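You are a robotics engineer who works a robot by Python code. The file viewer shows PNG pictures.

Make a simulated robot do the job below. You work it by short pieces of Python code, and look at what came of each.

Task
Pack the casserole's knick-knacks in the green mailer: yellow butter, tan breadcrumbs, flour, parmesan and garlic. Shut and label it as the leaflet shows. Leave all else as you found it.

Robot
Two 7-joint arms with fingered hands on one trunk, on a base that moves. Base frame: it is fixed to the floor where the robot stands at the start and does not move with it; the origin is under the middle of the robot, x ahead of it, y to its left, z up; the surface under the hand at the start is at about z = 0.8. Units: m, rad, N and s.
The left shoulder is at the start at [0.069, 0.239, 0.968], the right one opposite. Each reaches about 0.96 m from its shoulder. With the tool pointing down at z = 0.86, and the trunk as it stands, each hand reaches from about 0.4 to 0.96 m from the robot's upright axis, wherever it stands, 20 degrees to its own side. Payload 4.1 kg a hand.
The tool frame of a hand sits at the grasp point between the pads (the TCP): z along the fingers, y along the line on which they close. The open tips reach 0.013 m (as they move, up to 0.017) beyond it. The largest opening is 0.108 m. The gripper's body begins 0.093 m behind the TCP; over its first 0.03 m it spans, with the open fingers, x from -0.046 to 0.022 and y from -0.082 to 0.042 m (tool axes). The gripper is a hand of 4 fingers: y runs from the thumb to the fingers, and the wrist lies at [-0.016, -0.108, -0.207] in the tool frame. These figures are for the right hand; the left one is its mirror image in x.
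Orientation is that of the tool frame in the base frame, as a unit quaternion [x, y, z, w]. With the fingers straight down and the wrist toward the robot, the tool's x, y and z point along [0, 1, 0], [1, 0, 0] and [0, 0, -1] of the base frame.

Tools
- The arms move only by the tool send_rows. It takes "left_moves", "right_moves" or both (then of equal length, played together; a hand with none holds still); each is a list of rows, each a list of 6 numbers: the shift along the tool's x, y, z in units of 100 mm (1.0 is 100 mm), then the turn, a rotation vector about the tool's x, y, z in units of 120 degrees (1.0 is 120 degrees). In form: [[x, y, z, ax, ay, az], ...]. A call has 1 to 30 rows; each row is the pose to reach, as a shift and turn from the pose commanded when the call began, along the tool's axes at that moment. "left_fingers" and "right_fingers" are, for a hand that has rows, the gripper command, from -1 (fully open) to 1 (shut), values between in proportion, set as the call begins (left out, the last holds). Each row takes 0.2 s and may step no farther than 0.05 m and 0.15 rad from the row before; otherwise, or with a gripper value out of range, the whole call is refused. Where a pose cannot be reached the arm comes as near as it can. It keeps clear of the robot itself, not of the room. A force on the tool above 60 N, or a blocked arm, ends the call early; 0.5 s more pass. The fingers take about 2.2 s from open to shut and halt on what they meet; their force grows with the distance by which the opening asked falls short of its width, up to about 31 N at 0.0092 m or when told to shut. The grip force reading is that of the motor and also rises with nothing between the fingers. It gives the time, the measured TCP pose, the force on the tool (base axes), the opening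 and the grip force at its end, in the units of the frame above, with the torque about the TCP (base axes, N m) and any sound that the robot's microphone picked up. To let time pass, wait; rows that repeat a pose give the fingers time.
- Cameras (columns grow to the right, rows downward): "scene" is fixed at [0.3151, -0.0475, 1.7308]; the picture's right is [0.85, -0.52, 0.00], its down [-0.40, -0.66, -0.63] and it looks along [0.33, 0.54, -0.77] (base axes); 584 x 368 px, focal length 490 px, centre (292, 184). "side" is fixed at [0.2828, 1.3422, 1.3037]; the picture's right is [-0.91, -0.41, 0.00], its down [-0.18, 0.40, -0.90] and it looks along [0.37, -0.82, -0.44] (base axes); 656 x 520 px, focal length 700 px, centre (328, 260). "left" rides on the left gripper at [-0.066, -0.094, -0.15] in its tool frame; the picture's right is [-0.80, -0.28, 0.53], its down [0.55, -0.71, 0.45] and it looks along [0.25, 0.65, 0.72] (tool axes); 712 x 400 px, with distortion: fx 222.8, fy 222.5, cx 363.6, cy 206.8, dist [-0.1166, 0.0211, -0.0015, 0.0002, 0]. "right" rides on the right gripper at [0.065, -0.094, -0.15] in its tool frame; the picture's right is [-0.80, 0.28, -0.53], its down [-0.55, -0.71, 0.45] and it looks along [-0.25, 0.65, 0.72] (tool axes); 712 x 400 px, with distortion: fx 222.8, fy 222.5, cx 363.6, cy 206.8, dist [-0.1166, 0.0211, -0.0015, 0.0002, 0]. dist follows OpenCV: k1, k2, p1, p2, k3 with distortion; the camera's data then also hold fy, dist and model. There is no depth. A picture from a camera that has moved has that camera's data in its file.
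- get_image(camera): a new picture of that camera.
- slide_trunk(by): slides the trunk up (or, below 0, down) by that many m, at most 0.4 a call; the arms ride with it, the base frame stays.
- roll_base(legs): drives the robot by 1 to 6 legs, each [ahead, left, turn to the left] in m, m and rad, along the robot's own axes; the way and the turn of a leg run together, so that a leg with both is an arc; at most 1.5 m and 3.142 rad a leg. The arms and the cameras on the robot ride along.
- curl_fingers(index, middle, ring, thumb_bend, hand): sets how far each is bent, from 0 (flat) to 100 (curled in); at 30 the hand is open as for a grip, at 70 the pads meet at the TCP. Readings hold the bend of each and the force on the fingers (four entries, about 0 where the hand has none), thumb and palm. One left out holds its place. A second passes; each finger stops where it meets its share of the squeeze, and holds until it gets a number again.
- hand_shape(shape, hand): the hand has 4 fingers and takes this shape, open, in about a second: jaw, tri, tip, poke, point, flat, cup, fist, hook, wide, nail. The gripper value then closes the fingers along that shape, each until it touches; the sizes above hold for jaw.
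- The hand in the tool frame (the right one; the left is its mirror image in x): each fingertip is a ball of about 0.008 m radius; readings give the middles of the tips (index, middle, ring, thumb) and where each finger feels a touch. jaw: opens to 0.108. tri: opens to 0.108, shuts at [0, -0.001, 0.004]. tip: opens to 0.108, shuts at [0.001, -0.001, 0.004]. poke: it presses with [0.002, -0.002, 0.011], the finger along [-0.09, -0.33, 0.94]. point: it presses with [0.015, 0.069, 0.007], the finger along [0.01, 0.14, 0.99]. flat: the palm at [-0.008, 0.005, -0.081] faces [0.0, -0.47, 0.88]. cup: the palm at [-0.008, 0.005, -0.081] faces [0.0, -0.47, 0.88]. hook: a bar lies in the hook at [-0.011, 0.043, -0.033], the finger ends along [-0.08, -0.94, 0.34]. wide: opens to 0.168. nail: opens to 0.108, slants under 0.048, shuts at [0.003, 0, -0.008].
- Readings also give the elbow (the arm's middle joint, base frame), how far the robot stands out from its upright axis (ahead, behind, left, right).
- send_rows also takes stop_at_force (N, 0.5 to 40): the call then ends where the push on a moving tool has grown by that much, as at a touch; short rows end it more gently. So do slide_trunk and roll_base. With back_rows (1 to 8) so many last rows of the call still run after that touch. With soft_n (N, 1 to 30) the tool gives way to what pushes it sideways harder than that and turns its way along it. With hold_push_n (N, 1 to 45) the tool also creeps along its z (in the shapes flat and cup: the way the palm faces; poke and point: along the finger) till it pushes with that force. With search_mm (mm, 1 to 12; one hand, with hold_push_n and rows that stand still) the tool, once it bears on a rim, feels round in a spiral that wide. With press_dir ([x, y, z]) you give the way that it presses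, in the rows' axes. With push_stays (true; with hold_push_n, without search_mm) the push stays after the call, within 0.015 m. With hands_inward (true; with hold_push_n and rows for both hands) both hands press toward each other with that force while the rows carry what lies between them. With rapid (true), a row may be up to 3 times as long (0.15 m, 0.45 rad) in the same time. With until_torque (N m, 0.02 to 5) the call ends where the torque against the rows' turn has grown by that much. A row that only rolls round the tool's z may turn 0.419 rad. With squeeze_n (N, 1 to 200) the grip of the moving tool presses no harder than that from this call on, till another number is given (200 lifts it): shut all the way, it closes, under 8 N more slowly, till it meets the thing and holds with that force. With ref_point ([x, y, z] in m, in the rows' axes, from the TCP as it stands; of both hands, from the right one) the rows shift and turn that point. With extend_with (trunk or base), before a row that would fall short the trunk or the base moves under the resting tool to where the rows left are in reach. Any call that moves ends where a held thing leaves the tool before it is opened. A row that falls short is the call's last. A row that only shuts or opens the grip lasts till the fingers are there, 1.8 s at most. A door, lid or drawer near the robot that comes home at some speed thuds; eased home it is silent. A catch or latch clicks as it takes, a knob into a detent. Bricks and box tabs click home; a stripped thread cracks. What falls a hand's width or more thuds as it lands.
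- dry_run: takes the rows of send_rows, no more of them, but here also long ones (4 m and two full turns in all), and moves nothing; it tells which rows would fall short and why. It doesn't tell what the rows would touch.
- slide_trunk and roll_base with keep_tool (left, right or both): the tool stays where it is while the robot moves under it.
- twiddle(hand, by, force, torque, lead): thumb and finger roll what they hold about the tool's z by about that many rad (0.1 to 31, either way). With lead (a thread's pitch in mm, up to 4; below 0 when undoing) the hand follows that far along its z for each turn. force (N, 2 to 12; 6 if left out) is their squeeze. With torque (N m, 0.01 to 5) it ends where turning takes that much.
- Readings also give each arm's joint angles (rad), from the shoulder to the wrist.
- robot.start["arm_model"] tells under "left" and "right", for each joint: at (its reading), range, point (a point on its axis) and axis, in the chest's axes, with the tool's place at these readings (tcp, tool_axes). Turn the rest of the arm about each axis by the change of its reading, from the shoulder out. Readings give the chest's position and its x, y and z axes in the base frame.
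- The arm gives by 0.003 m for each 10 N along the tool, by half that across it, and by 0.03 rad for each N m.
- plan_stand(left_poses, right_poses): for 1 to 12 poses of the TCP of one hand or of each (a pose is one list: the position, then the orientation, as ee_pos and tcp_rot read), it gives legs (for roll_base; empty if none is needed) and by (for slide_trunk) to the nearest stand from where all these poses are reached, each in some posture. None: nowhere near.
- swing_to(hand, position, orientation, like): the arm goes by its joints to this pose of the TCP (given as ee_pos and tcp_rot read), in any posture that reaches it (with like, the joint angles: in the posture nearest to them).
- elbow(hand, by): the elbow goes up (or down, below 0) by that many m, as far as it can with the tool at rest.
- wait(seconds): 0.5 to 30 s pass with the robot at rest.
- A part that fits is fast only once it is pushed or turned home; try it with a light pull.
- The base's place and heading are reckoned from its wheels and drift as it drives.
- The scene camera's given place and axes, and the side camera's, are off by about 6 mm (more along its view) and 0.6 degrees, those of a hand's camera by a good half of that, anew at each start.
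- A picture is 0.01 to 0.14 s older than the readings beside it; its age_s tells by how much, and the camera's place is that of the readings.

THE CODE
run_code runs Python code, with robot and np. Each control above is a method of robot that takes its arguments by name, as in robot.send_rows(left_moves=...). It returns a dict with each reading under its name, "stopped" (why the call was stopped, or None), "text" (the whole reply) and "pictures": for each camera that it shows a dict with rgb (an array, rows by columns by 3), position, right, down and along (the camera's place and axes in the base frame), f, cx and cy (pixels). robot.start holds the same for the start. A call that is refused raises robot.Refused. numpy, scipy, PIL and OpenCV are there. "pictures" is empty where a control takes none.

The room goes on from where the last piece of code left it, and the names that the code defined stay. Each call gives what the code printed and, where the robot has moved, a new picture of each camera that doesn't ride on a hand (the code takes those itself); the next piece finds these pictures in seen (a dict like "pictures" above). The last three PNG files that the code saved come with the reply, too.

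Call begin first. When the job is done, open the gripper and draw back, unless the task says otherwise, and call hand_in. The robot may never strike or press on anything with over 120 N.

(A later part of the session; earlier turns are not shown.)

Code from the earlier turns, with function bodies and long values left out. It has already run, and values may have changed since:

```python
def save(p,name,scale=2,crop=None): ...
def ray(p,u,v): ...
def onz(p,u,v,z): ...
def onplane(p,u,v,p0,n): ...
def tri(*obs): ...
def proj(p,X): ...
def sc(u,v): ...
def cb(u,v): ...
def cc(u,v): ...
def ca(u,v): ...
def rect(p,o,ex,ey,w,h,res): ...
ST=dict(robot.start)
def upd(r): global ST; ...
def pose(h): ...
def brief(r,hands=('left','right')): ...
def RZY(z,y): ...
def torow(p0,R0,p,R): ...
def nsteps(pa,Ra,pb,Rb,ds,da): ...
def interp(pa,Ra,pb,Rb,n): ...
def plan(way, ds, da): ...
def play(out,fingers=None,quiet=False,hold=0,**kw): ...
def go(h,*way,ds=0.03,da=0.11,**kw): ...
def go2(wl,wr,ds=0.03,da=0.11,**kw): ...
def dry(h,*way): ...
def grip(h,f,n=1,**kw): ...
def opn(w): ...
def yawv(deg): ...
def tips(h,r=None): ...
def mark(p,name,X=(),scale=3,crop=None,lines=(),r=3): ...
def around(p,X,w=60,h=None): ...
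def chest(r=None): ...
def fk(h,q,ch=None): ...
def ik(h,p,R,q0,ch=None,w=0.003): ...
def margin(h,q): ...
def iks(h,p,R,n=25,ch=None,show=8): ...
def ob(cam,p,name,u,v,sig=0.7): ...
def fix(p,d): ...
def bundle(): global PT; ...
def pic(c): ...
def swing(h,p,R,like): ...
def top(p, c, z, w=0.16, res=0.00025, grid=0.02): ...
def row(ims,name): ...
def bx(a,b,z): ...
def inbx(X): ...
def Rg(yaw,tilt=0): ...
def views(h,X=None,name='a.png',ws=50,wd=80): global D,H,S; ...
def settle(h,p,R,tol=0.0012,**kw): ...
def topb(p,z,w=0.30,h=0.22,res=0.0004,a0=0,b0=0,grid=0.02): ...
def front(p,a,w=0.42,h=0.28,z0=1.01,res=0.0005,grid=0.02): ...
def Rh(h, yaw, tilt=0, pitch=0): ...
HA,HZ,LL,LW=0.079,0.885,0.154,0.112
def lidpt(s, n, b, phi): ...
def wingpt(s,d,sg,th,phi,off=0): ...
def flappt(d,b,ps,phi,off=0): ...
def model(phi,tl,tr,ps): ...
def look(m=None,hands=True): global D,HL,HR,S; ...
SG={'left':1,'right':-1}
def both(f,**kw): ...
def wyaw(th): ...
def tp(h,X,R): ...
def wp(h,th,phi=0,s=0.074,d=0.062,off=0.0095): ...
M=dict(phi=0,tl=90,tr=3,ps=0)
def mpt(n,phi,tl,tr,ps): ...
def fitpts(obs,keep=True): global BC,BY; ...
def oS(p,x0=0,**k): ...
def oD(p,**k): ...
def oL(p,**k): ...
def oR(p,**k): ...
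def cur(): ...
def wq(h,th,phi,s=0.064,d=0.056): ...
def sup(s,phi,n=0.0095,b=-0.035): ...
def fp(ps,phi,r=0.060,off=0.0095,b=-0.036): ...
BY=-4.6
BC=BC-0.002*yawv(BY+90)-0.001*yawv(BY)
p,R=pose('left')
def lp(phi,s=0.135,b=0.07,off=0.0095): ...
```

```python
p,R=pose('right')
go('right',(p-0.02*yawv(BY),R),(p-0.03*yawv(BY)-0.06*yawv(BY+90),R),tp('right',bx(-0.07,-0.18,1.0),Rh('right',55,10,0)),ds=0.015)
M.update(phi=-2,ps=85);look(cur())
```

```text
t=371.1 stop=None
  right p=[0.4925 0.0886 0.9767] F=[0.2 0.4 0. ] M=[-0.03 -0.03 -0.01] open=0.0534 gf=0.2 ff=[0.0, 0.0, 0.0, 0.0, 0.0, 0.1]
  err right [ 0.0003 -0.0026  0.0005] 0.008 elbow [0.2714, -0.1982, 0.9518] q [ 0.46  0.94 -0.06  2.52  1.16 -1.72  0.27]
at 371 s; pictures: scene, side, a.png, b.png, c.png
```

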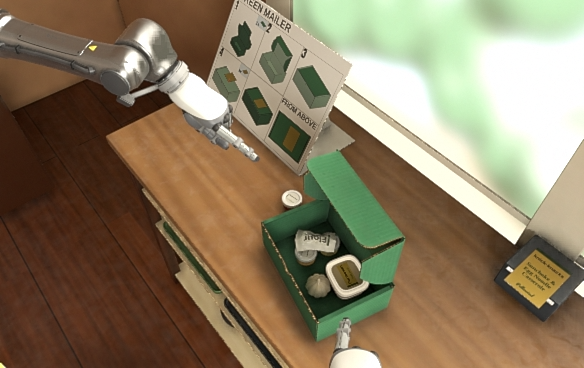

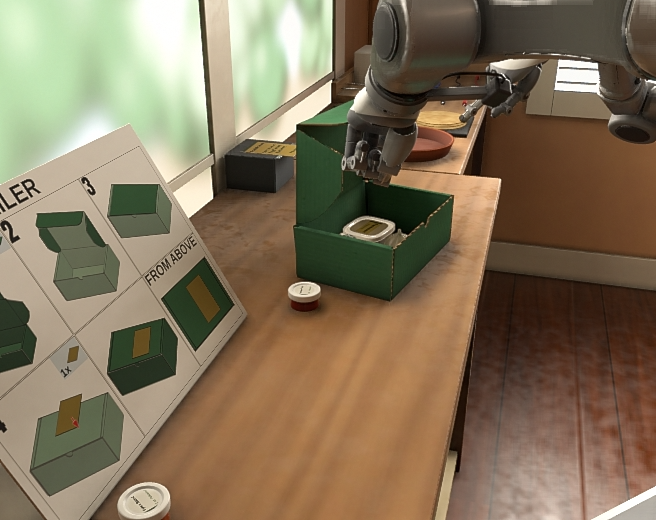

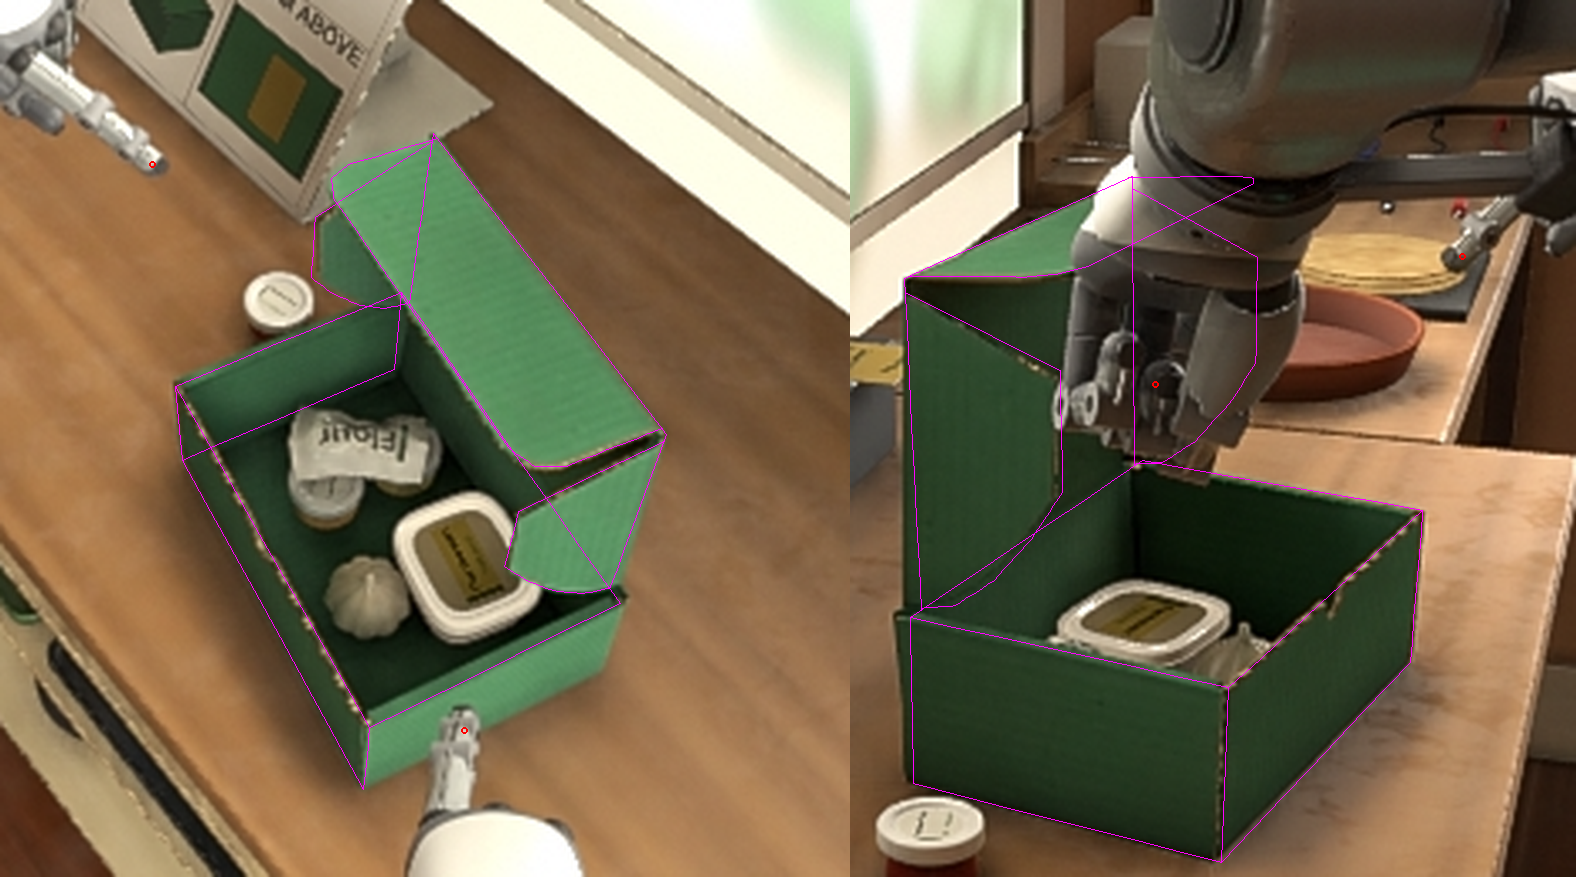

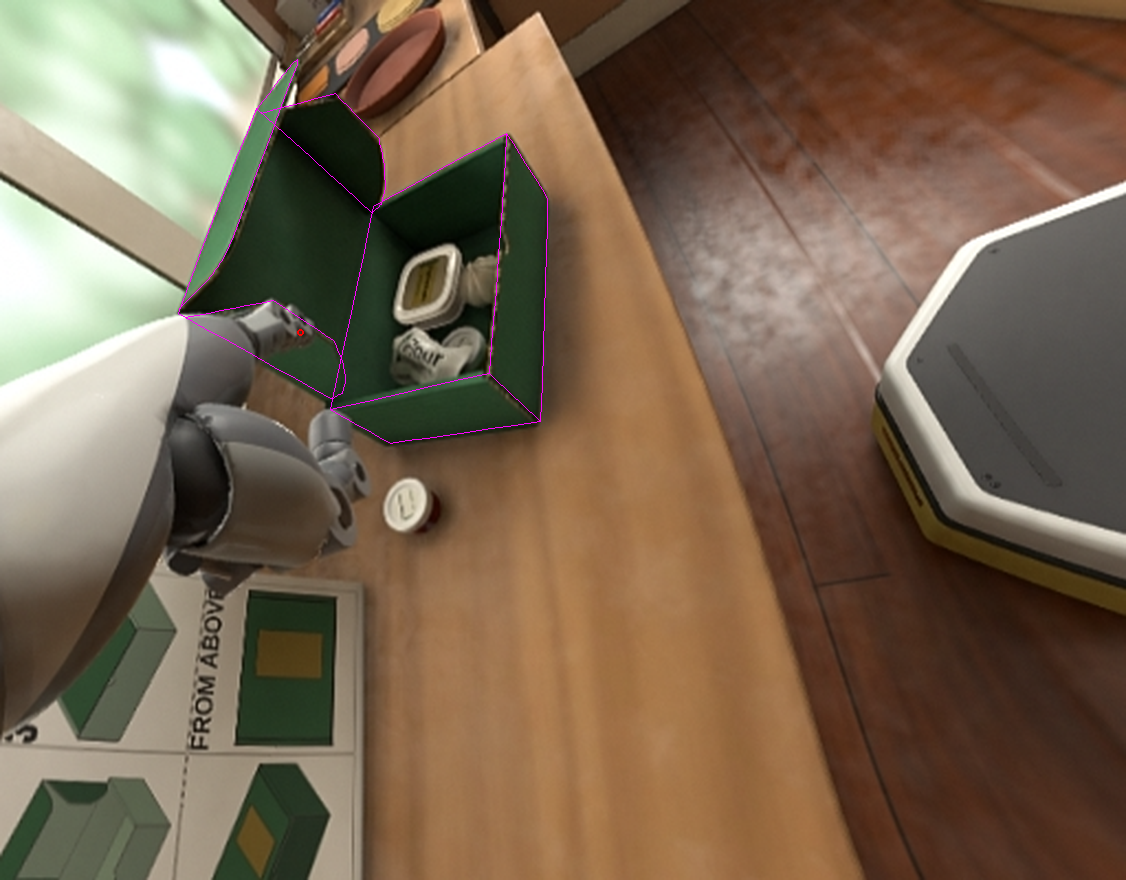

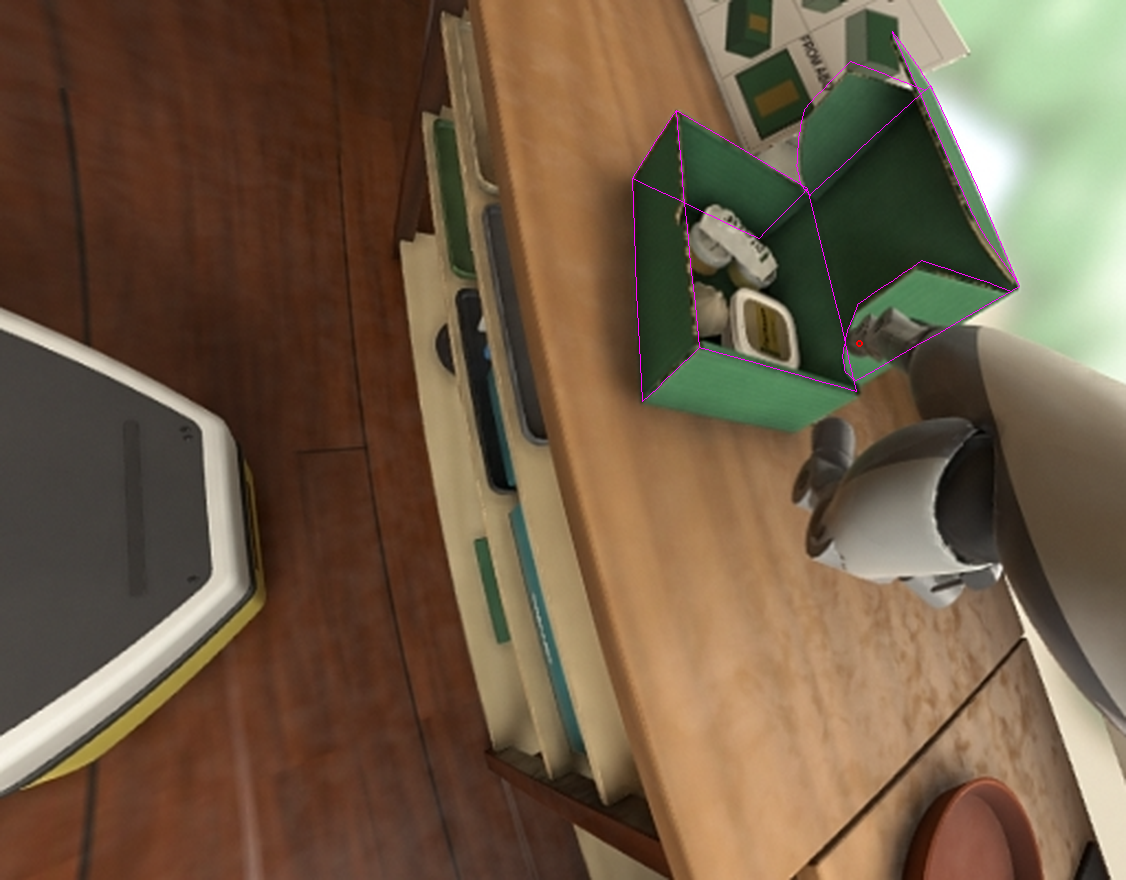

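```python
M.update(phi=-2,tl=94,tr=96,ps=85)
upd(robot.elbow(hand='right',by=0.12));print(ST['right_elbow'],ST['right_joint angles'])
def lp(phi,s=0.135,b=0.045,off=0.0095): return tp('left',lidpt(s,-off,b,phi),Rh('left',float(np.interp(phi,[0,40,90],[92,85,75])),12,20))
RB=Rh('right',42,0,0)
def bs(a,b=0.035,z=0.872): return tp('right',bx(a,b,z),RB)
dry('left',tp('left',bx(0.06,0.19,1.06),Rh('left',80,12,10)),lp(-2,b=0.15,off=0.025),lp(-2,off=0.025),lp(10),lp(40),lp(65),lp(90))
dry('right',bs(-0.12,-0.05,0.92),bs(-0.11),bs(-0.089))
```

```text
[0.2738, -0.1973, 0.9545] [0.471, 0.942, -0.066, 2.517, 1.154, -1.723, 0.271]
left hand would fall short: row 2 (row 2: the arm is stretched; short by 0.014 m and 0.035 rad; another posture of the arm reaches the last pose; with extend_with the robot looks for a place from which the rows are in reach)
left fingertips at the last pose, as now bent (base frame): [[0.579, 0.405, 0.896], [0.57, 0.499, 0.967], [0.584, 0.501, 0.98], [0.564, 0.469, 0.92]]
right hand would fall short: row 1, 2 (row 1: joint 4, 6 at its end (1 is at the shoulder); short by 0.175 m and 0.262 rad; another posture of the arm reaches the last pose; with extend_with the robot looks for a place from which the rows are in reach)
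right fingertips at the last pose, as now bent (base frame): [[0.543, 0.399, 0.873], [0.469, 0.314, 0.907], [0.477, 0.298, 0.914], [0.49, 0.356, 0.876]]
at 372 s; pictures: scene, side
```

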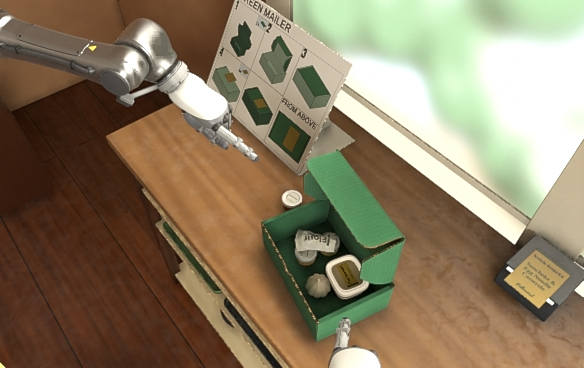

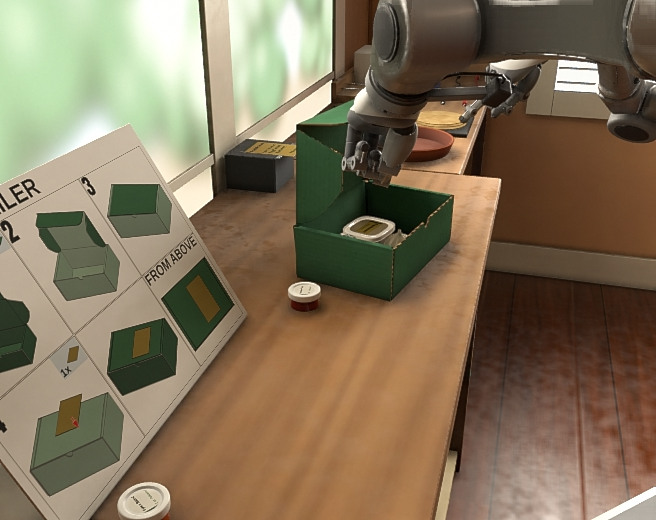

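```python
upd(robot.slide_trunk(by=0.12))
go('right',tp('right',bx(0.0,-0.24,1.08),Rh('right',75,0,0)))
upd(robot.elbow(hand='right',by=0.08));print(ST['right_elbow'],ST['right_joint angles'])
RB=Rh('right',60,0,0)
def lp(phi,s=0.135,b=0.045,off=0.0095): return tp('left',lidpt(s,-off,b,phi),Rh('left',float(np.interp(phi,[0,40,90],[88,82,75])),15,18))
dry('left',tp('left',bx(0.06,0.17,1.08),Rh('left',80,15,10)),lp(-2,b=0.06,s=0.19,off=0.025),lp(-2,off=0.025),lp(10),lp(40),lp(65),lp(90))
dry('right',bs(-0.11,-0.17,0.98),bs(-0.12,-0.05,0.92),bs(-0.11),bs(-0.089))
```

```text
t=375.2 stop=None
  right p=[0.5881 0.0143 1.053 ] F=[ 0.3 -0.1  0. ] M=[-0.04  0.03 -0.01] open=0.0534 gf=0.1 ff=[0.0, 0.1, 0.1, 0.0, 0.0, 0.0]
  err right [ 0.0008 -0.0005 -0.0005] 0.007 elbow [0.2867, -0.1932, 1.0856] q [ 0.52  0.95  0.01  1.92  1.52 -1.66 -0.44]
[0.2709, -0.2419, 1.1696] [0.571, 1.216, -0.262, 1.922, 1.7, -1.351, -0.447]
every row is in reach
left fingertips at the last pose, as now bent (base frame): [[0.577, 0.406, 0.896], [0.566, 0.502, 0.964], [0.579, 0.504, 0.978], [0.561, 0.47, 0.918]]
every row is in reach
right fingertips at the last pose, as now bent (base frame): [[0.543, 0.399, 0.873], [0.499, 0.295, 0.906], [0.512, 0.283, 0.913], [0.506, 0.341, 0.875]]
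at 376 s; pictures: scene, side
```

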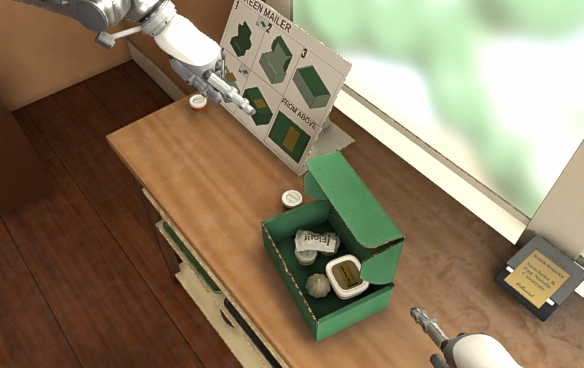

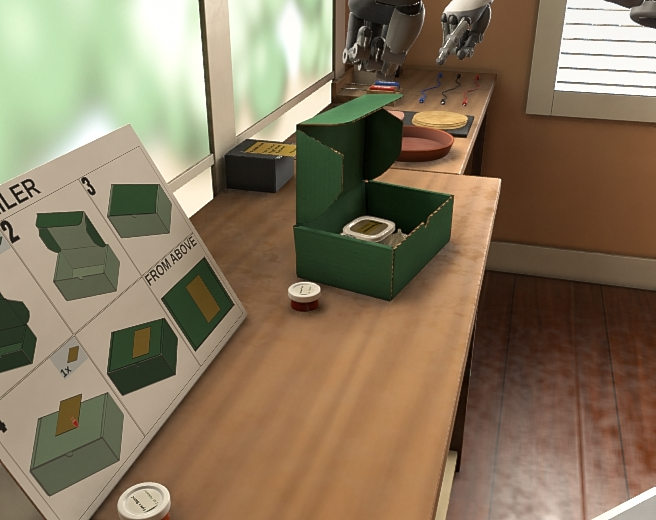

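```python
from scipy.spatial import cKDTree
from matplotlib.path import Path as MPath
```

```text
Traceback (most recent call last):
  File "code64", line 3, in <module>
    from matplotlib.path import Path as MPath
ModuleNotFoundError: No module named 'matplotlib'
at 376 s; pictures: none, as the robot has not moved
```

```python
from scipy.spatial import cKDTree
SPH={'iDIP':(0.012,0.087,-0.036,0.010),'iPIP':(0.012,0.065,-0.05,0.011),'iMCP':(0.011,0.025,-0.075,0.014),'mMCP':(-0.011,0.028,-0.075,0.013),'mPIP':(-0.011,0.032,-0.024,0.012),'mDIP':(-0.011,0.003,-0.03,0.011),'rMCP':(-0.036,0.022,-0.075,0.015),'rPIP':(-0.036,0.028,-0.028,0.014),'rDIP':(-0.03,-0.003,-0.034,0.012),'ttip':(0.011,0.034,-0.028,0.009),'tIP':(0.012,0.01,-0.024,0.012),'tMP':(0.01,-0.02,-0.035,0.015),'tb':(0.005,-0.04,-0.08,0.018),'p1':(0.005,-0.01,-0.095,0.021),'p2':(-0.03,-0.01,-0.095,0.021),'p3':(-0.016,-0.045,-0.125,0.036),'fl':(-0.016,-0.07,-0.155,0.043),'wr':(-0.016,-0.108,-0.207,0.06),'cam':(0.065,-0.094,-0.15,0.028)}
def sph(h,p,R):
    A=np.array(list(SPH.values()));X=A[:,:3]*[-SG[h],1,1];return p+R.apply(X),A[:,3]
def cloud(phi,tl,tr,ps):
    g=lambda a,b:np.arange(a,b+1e-6,0.004);C=[]
    for z in g(0.801,0.885):
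        C+=[bx(a,s*0.122,z) for a in g(-0.079,0.079) for s in(1,-1)]+[bx(s*0.079,b,z) for b in g(-0.122,0.122) for s in (1,-1)]
    C+=[lidpt(s,0,b,phi) for s in g(0.002,LL) for b in g(-LW,LW)]+[flappt(d,b,ps,phi) for d in g(0.001,0.077) for b in g(-0.108,0.108)]
    for d in g(0.002,0.074):
        for s in g(np.interp(d,[0,0.018,0.038,0.058,0.074],[0,0.005,0.02,0.043,0.067]),0.148-0.365*d): C+=[wingpt(s,d,1,tl,phi),wingpt(s,d,-1,tr,phi)]
    return cKDTree(np.array(C))
def clear(m,**hp):
    K=cloud(*m);N=list(SPH);XX={}
    for h,(p,R) in hp.items():
        X,r=sph(h,p,R);d=K.query(X)[0]-r-0.0015;o=np.argsort(d)[:4];XX[h]=(X,r)
        print(h,[(N[i],round(d[i]*1000)) for i in o],'table',round((X[:,2]-r-0.8).min()*1000))
    if len(XX)==2:
        (A,ra),(B,rb)=XX.values();dd=np.linalg.norm(A[:,None]-B[None],axis=2)-ra[:,None]-rb[None];i,j=np.unravel_index(dd.argmin(),dd.shape);print('  hands',N[i],N[j],round(dd.min()*1000))
RB=Rh('right',30,0,0)
for ph in (-2,25,50,58): print(ph);clear((ph,94,96,85),left=lp(ph),right=bs(-0.088))
def tk(ps,phi,r=0.045,off=0.0095,b=0.0): return tp('right',flappt(r,b,ps,phi,off),RB)
for ph,ps in ((54,85),(54,110),(62,110),(68,110)): print(ph,ps,inbx(flappt(0.077,0,ps,ph)),inbx(flappt(0.045,0,ps,ph,0.0095)));clear((ph,94,96,ps),left=lp(ph),right=tk(ps,ph))
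clear((90,94,96,90),left=lp(90))
dry('right',bs(-0.11,-0.17,0.98),bs(-0.12,-0.05,0.92),bs(-0.11),bs(-0.089),tk(85,54,off=0.03),tk(110,54),tk(110,66))
```

```text
-2
left [('ttip', -6), ('iDIP', -5), ('iPIP', 2), ('tIP', 10)] table 223
right [('iDIP', 11), ('iPIP', 31), ('rPIP', 34), ('mPIP', 45)] table 57
  hands iDIP iDIP 227
25
left [('iDIP', 0), ('ttip', 1), ('iPIP', 9), ('tIP', 12)] table 215
right [('iDIP', 11), ('iPIP', 31), ('rPIP', 34), ('mPIP', 45)] table 57
  hands iDIP iDIP 175
50
left [('iDIP', 6), ('ttip', 8), ('tIP', 16), ('iPIP', 17)] table 183
right [('iDIP', 11), ('rMCP', 25), ('iPIP', 31), ('mMCP', 34)] table 57
  hands iDIP iDIP 120
58
left [('iDIP', 7), ('ttip', 11), ('tIP', 18), ('iPIP', 20)] table 169
right [('iDIP', 11), ('iPIP', 12), ('rMCP', 23), ('rPIP', 29)] table 57
  hands iDIP iDIP 102
54 85 [-0.0961  0.      0.9174] [-0.0823  0.      0.9478]
left [('iDIP', 6), ('ttip', 10), ('tIP', 17), ('iPIP', 18)] table 176
right [('iDIP', 15), ('rPIP', 26), ('mPIP', 32), ('iPIP', 37)] table 133
  hands iDIP iDIP 78
54 110 [-0.0668  0.      0.9015] [-0.0671 -0.      0.9349]
left [('iDIP', 6), ('ttip', 10), ('tIP', 17), ('iPIP', 18)] table 176
right [('iDIP', 14), ('rPIP', 34), ('iPIP', 35), ('mPIP', 43)] table 120
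  hands iDIP iDIP 74
62 110 [-0.0677 -0.      0.881 ] [-0.0726 -0.      0.9141]
left [('iDIP', 8), ('ttip', 12), ('tIP', 19), ('mPIP', 21)] table 161
right [('iDIP', 13), ('rPIP', 31), ('iPIP', 33), ('mPIP', 38)] table 100
  hands iDIP iDIP 73
68 110 [-0.0665 -0.      0.8657] [-0.0749  0.      0.898 ]
left [('iDIP', 9), ('ttip', 14), ('tIP', 20), ('mPIP', 21)] table 148
right [('iDIP', 12), ('rPIP', 24), ('iPIP', 31), ('mPIP', 33)] table 84
  hands iDIP iDIP 73
left [('iDIP', 12), ('mPIP', 22), ('ttip', 22), ('tIP', 23)] table 98
right hand would fall short: row 1, 2 (row 1: joint 3, 4 at its end (1 is at the shoulder); short by 0.019 m and 0.07 rad; another posture of the arm reaches the last pose; with extend_with the robot looks for a place from which the rows are in reach)
right fingertips at the last pose, as now bent (base frame): [[0.555, 0.362, 0.904], [0.465, 0.294, 0.937], [0.47, 0.278, 0.944], [0.494, 0.331, 0.907]]
at 376 s; pictures: scene, side
```

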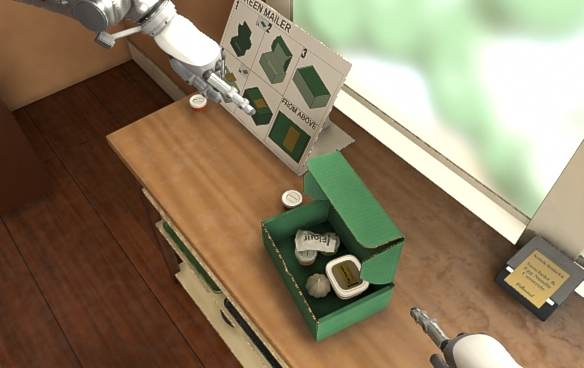

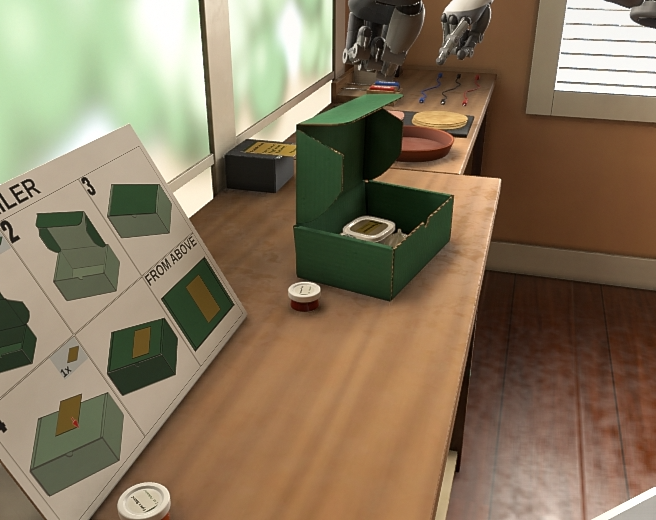

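```python
RB=Rh('right',42,0,0)
clear((50,94,96,85),right=bs(-0.088));clear((68,94,96,110),right=tk(110,68))
go('right',tp('right',bx(-0.10,-0.10,0.97),Rh('right',62)),tp('right',bx(-0.112,0.02,0.93),Rh('right',48)),bs(-0.108),ds=0.02)
go('right',bs(-0.090),ds=0.005,stop_at_force=3)
go('left',tp('left',bx(0.06,0.17,1.10),Rh('left',80,15,10)),lp(-2,b=0.06,s=0.19,off=0.032),lp(-2,off=0.03),ds=0.02)
print(inbx(tips('left')[0]),inbx(tips('right')[0]))
look(cur())
```

```text
right [('rMCP', 8), ('iDIP', 9), ('rPIP', 17), ('mMCP', 21)] table 57
right [('rPIP', 9), ('iDIP', 10), ('mPIP', 21), ('rMCP', 23)] table 84
t=382.2 stop=None
  right p=[0.4482 0.327  0.8457] F=[-0.1  0.9  0.3] M=[-0.04  0.    0.03] open=0.0534 gf=0.0 ff=[0.0, 0.0, 0.0, 0.0, 0.0, 0.0]
  err right [-0.0016  0.0008  0.0002] 0.006 elbow [0.2454, -0.0483, 0.9332] q [ 0.39  0.47 -0.95  2.19  0.2  -1.44  0.7 ]
t=383.5 stop=None
  right p=[0.4702 0.3254 0.8463] F=[-0.9 -0.4 -1. ] M=[-0.03  0.01  0.07] open=0.0533 gf=0.3 ff=[0.8, 0.1, 0.0, 0.0, 0.0, 0.0]
  err right [0.0024 0.0006 0.0008] 0.006 elbow [0.2554, -0.0446, 0.9416] q [ 0.41  0.48 -0.92  2.15  0.23 -1.42  0.69]
t=388.7 stop=None
  left p=[0.7623 0.4976 1.031 ] F=[ 0.2 -0.4  0. ] M=[-0.01 -0.01 -0.02] open=0.0550 gf=0.1 ff=[0.0, 0.0, 0.0, 0.0, 0.0, 0.0]
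  err left [ 0.0007 -0.      0.0022] 0.002 elbow [0.3882, 0.6444, 1.29] q [ 1.56  0.53 -1.4   0.96  1.85 -1.11 -1.1 ]
[0.1149 0.0445 1.022 ] [-0.0849  0.0335  0.875 ]
at 389 s; pictures: scene, side, a.png, b.png, c.png
```

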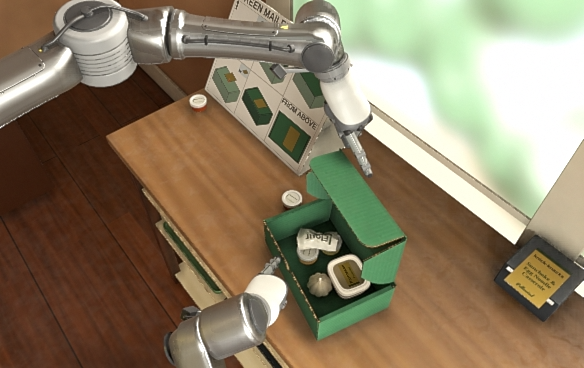

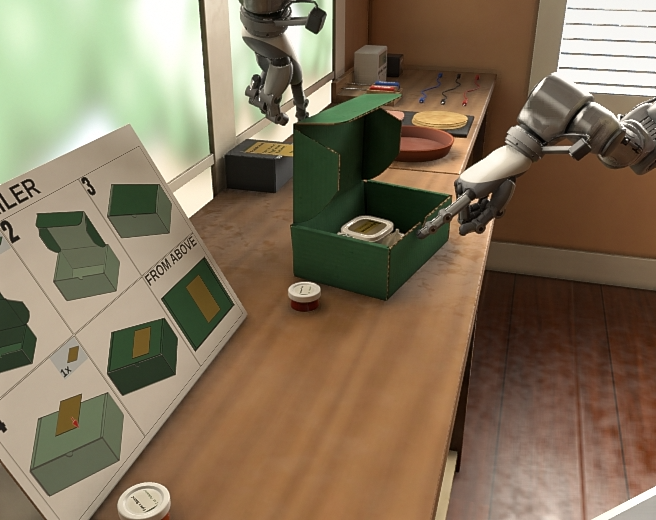

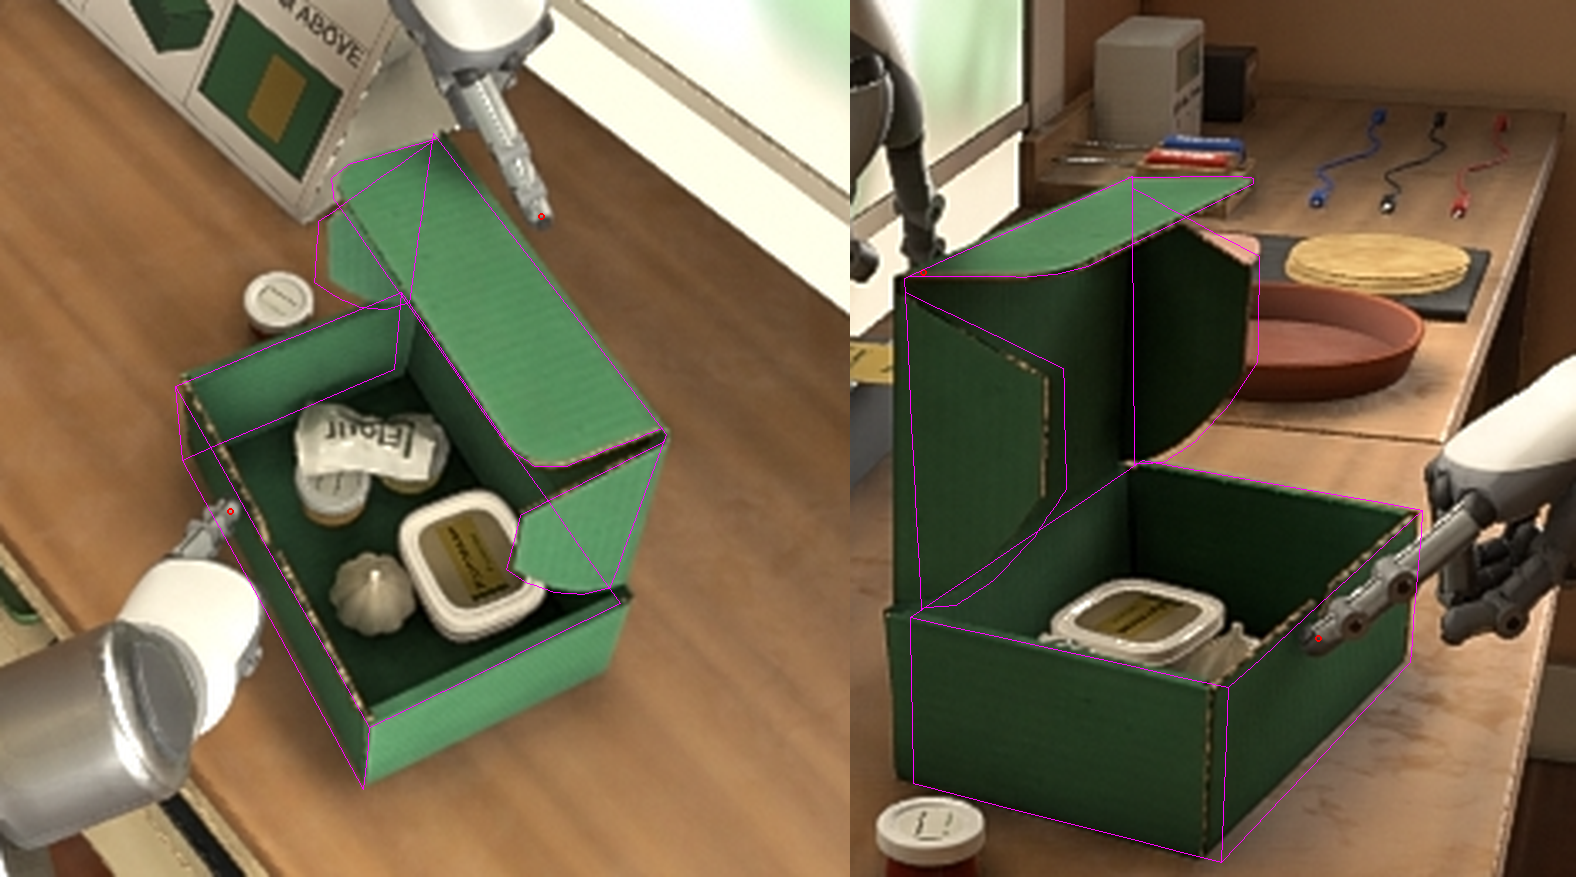

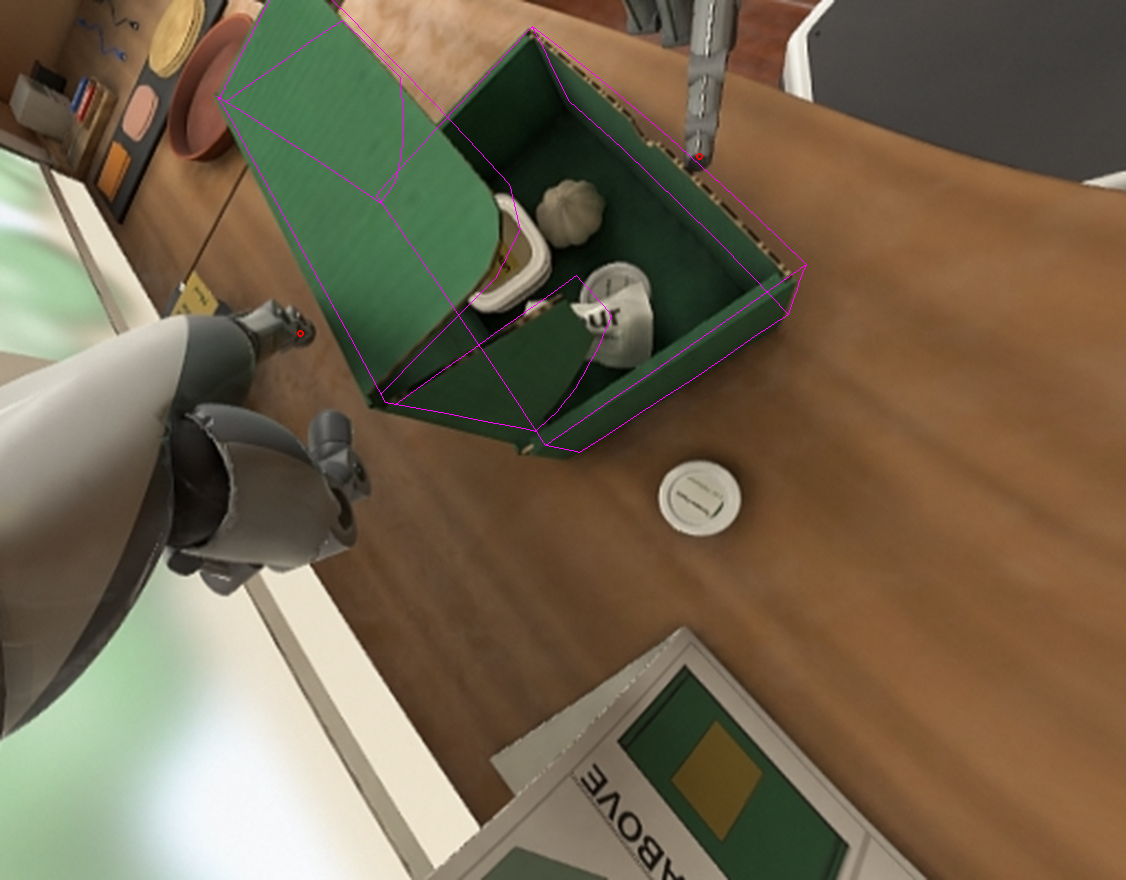

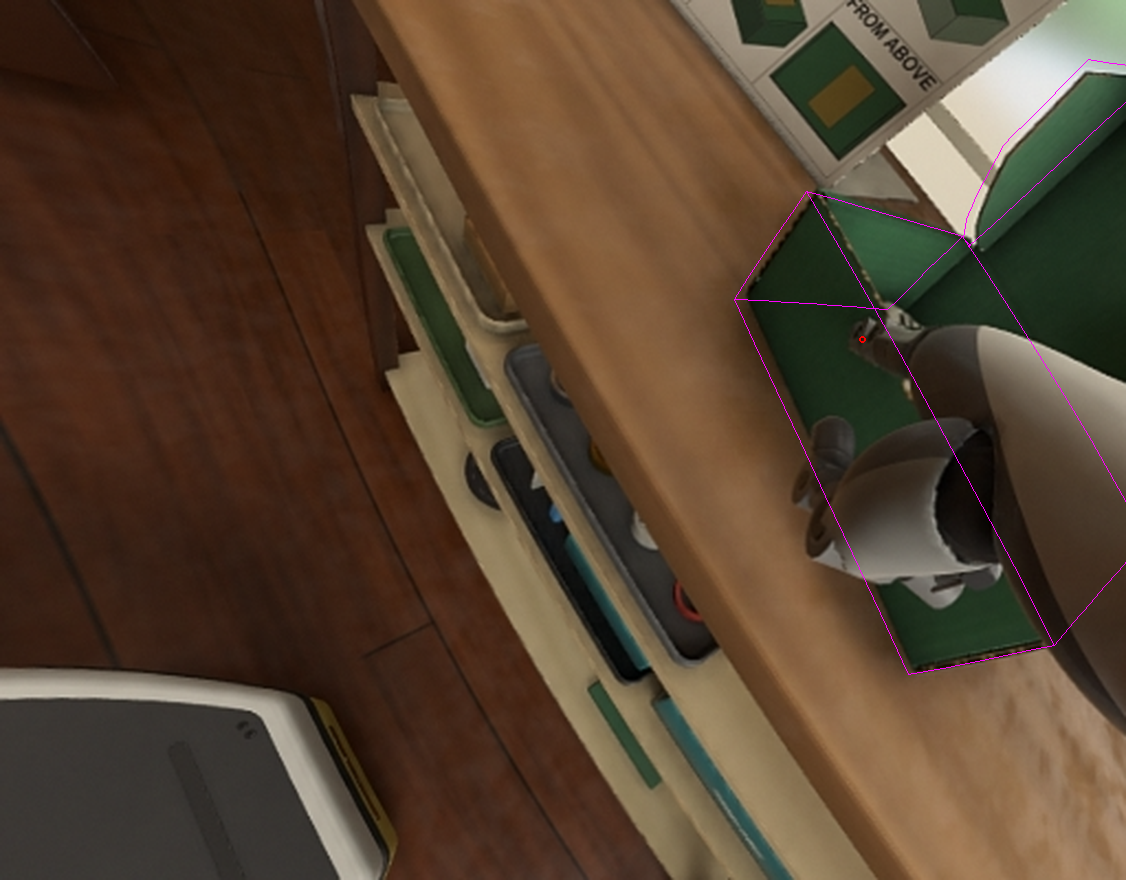

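```python
BC=BC+0.004*yawv(BY);BY=-5.4;RB=Rh('right',41,0,0)
go('left',lp(-2,off=0.015),lp(4,off=0.014),lp(12,off=0.012),lp(20,off=0.011),lp(28),ds=0.006,hold=3);brief(ST)
look((28,94,96,85))
```

```text
t=393.2 stop=None
  left p=[0.6714 0.5051 1.018 ] F=[1.4 0.4 0.4] M=[ 0.   -0.01  0.14] open=0.0545 gf=0.7 ff=[1.4, 0.0, 0.0, 0.0, 0.1, 0.0]
  err left [ 0.001   0.0003 -0.0006] 0.003 elbow [0.3487, 0.7414, 1.3159] q [ 1.55  0.81 -1.52  1.56  1.7  -0.93 -0.69]
t=393.2 stop=None
  left p=[0.6714 0.5051 1.018 ] F=[1.4 0.4 0.4] M=[ 0.   -0.01  0.14] open=0.0545 gf=0.7 ff=[1.4, 0.0, 0.0, 0.0, 0.1, 0.0]
  right p=[0.4705 0.3227 0.8463] F=[-1.  -0.3  1.1] M=[ 0.02 -0.02  0.05] open=0.0501 gf=0.0 ff=[0.5, 0.0, 0.0, 0.0, 0.0, 0.0]
at 393 s; pictures: scene, side, a.png, b.png, c.png
```

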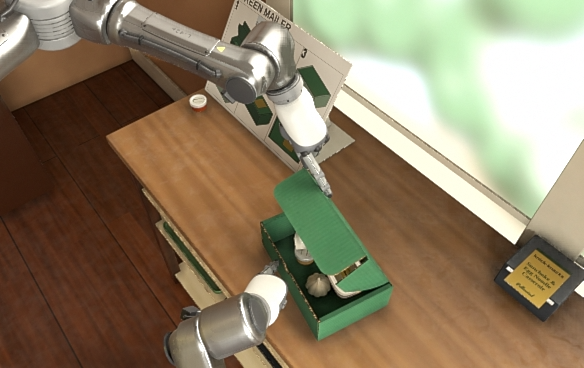

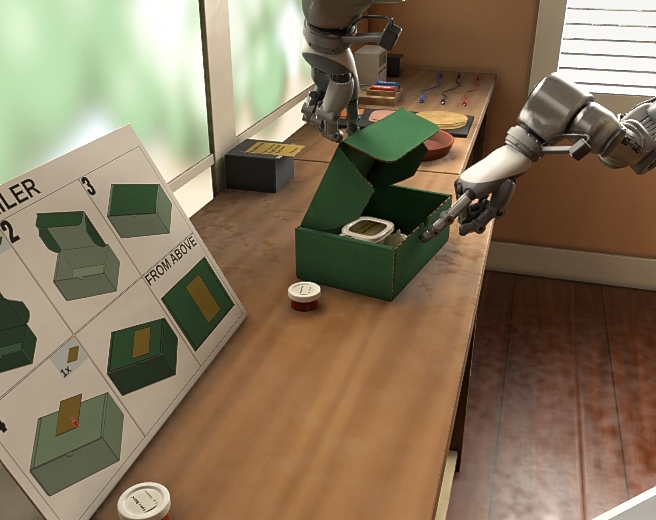

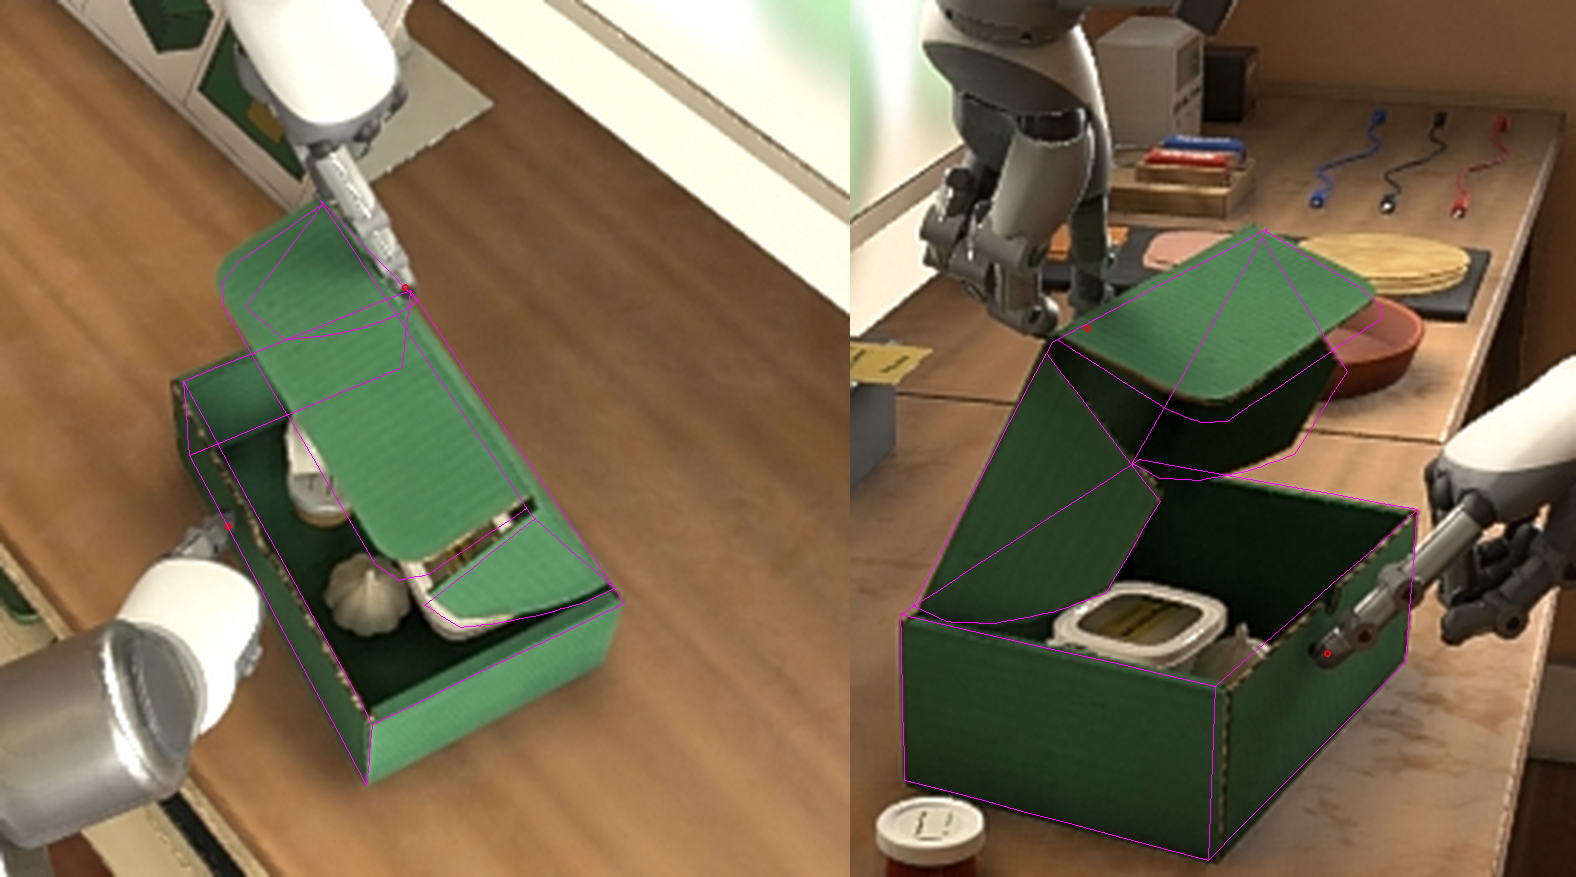

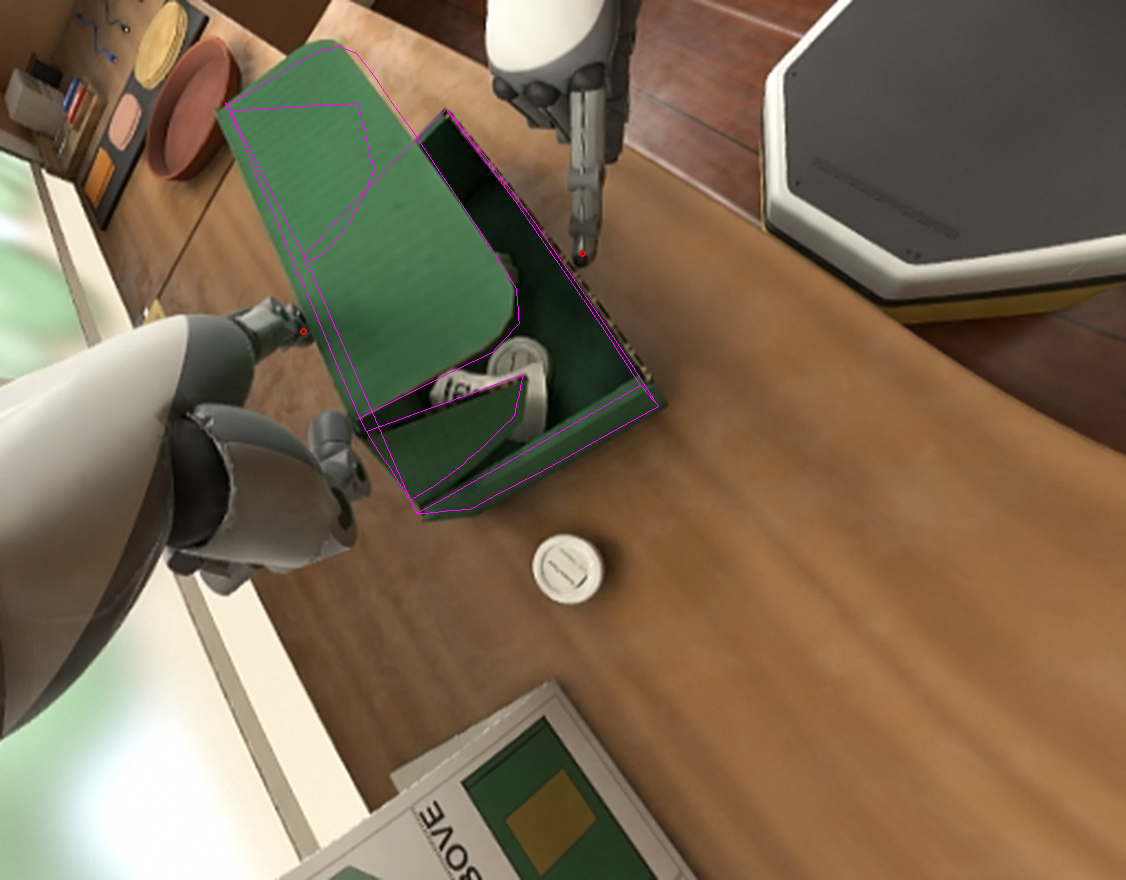

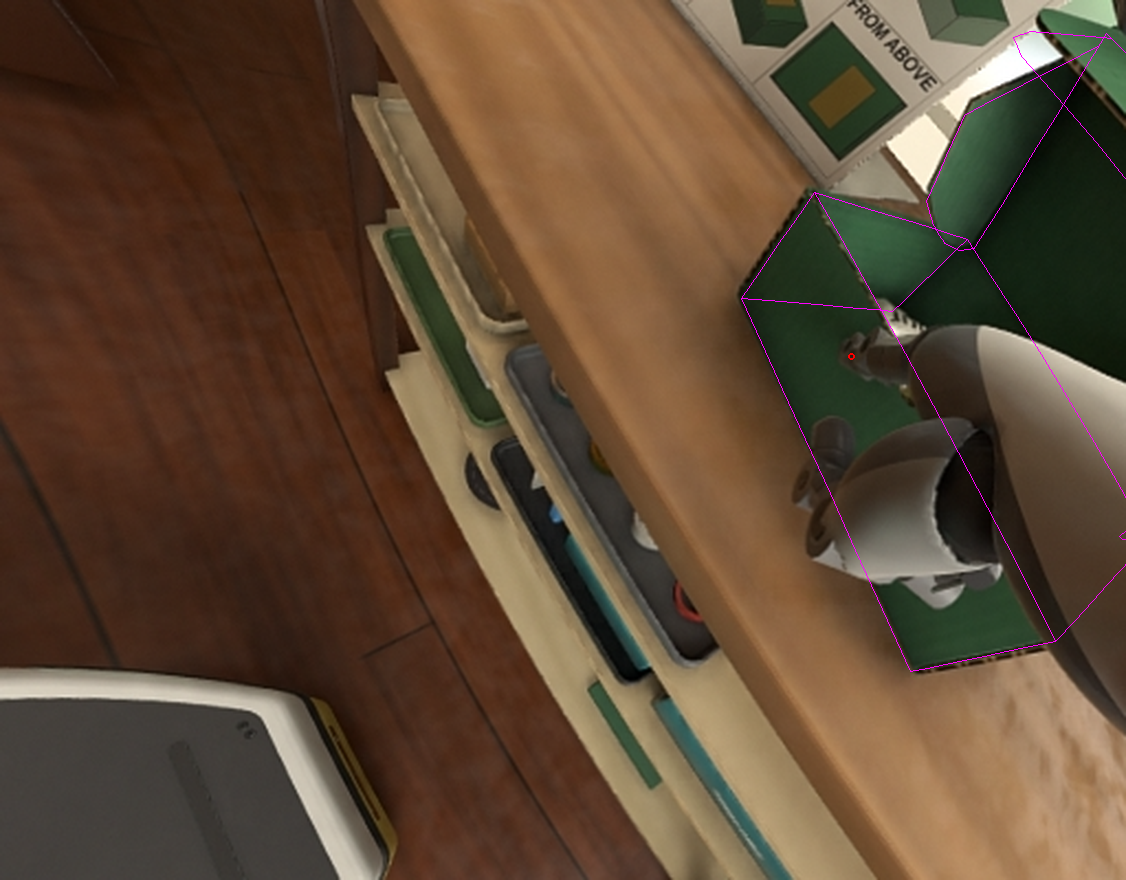

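```python
BC=BC-0.003*yawv(BY);BY=-4.7
go('left',lp(35),lp(41),lp(47),ds=0.006,hold=3);brief(ST)
look((46,94,96,81))
```

```text
t=396.4 stop=None
  left p=[0.622  0.5074 0.996 ] F=[-0.2 -0.8  0.6] M=[-0.14 -0.02  0.06] open=0.0532 gf=0.9 ff=[1.3, 0.0, 0.0, 0.0, 0.0, 0.1]
  err left [-0.0013 -0.0015  0.0021] 0.01 elbow [0.3261, 0.7695, 1.3156] q [ 1.53  0.9  -1.59  1.78  1.54 -0.84 -0.45]
t=396.4 stop=None
  left p=[0.622  0.5074 0.996 ] F=[-0.2 -0.8  0.6] M=[-0.14 -0.02  0.06] open=0.0532 gf=0.9 ff=[1.3, 0.0, 0.0, 0.0, 0.0, 0.1]
  right p=[0.47   0.3223 0.8462] F=[-1.4 -0.3 -1. ] M=[-0.02  0.    0.04] open=0.0530 gf=0.7 ff=[0.9, 0.1, 0.0, 0.0, 0.0, 0.0]
at 396 s; pictures: scene, side, a.png, b.png, c.png
```

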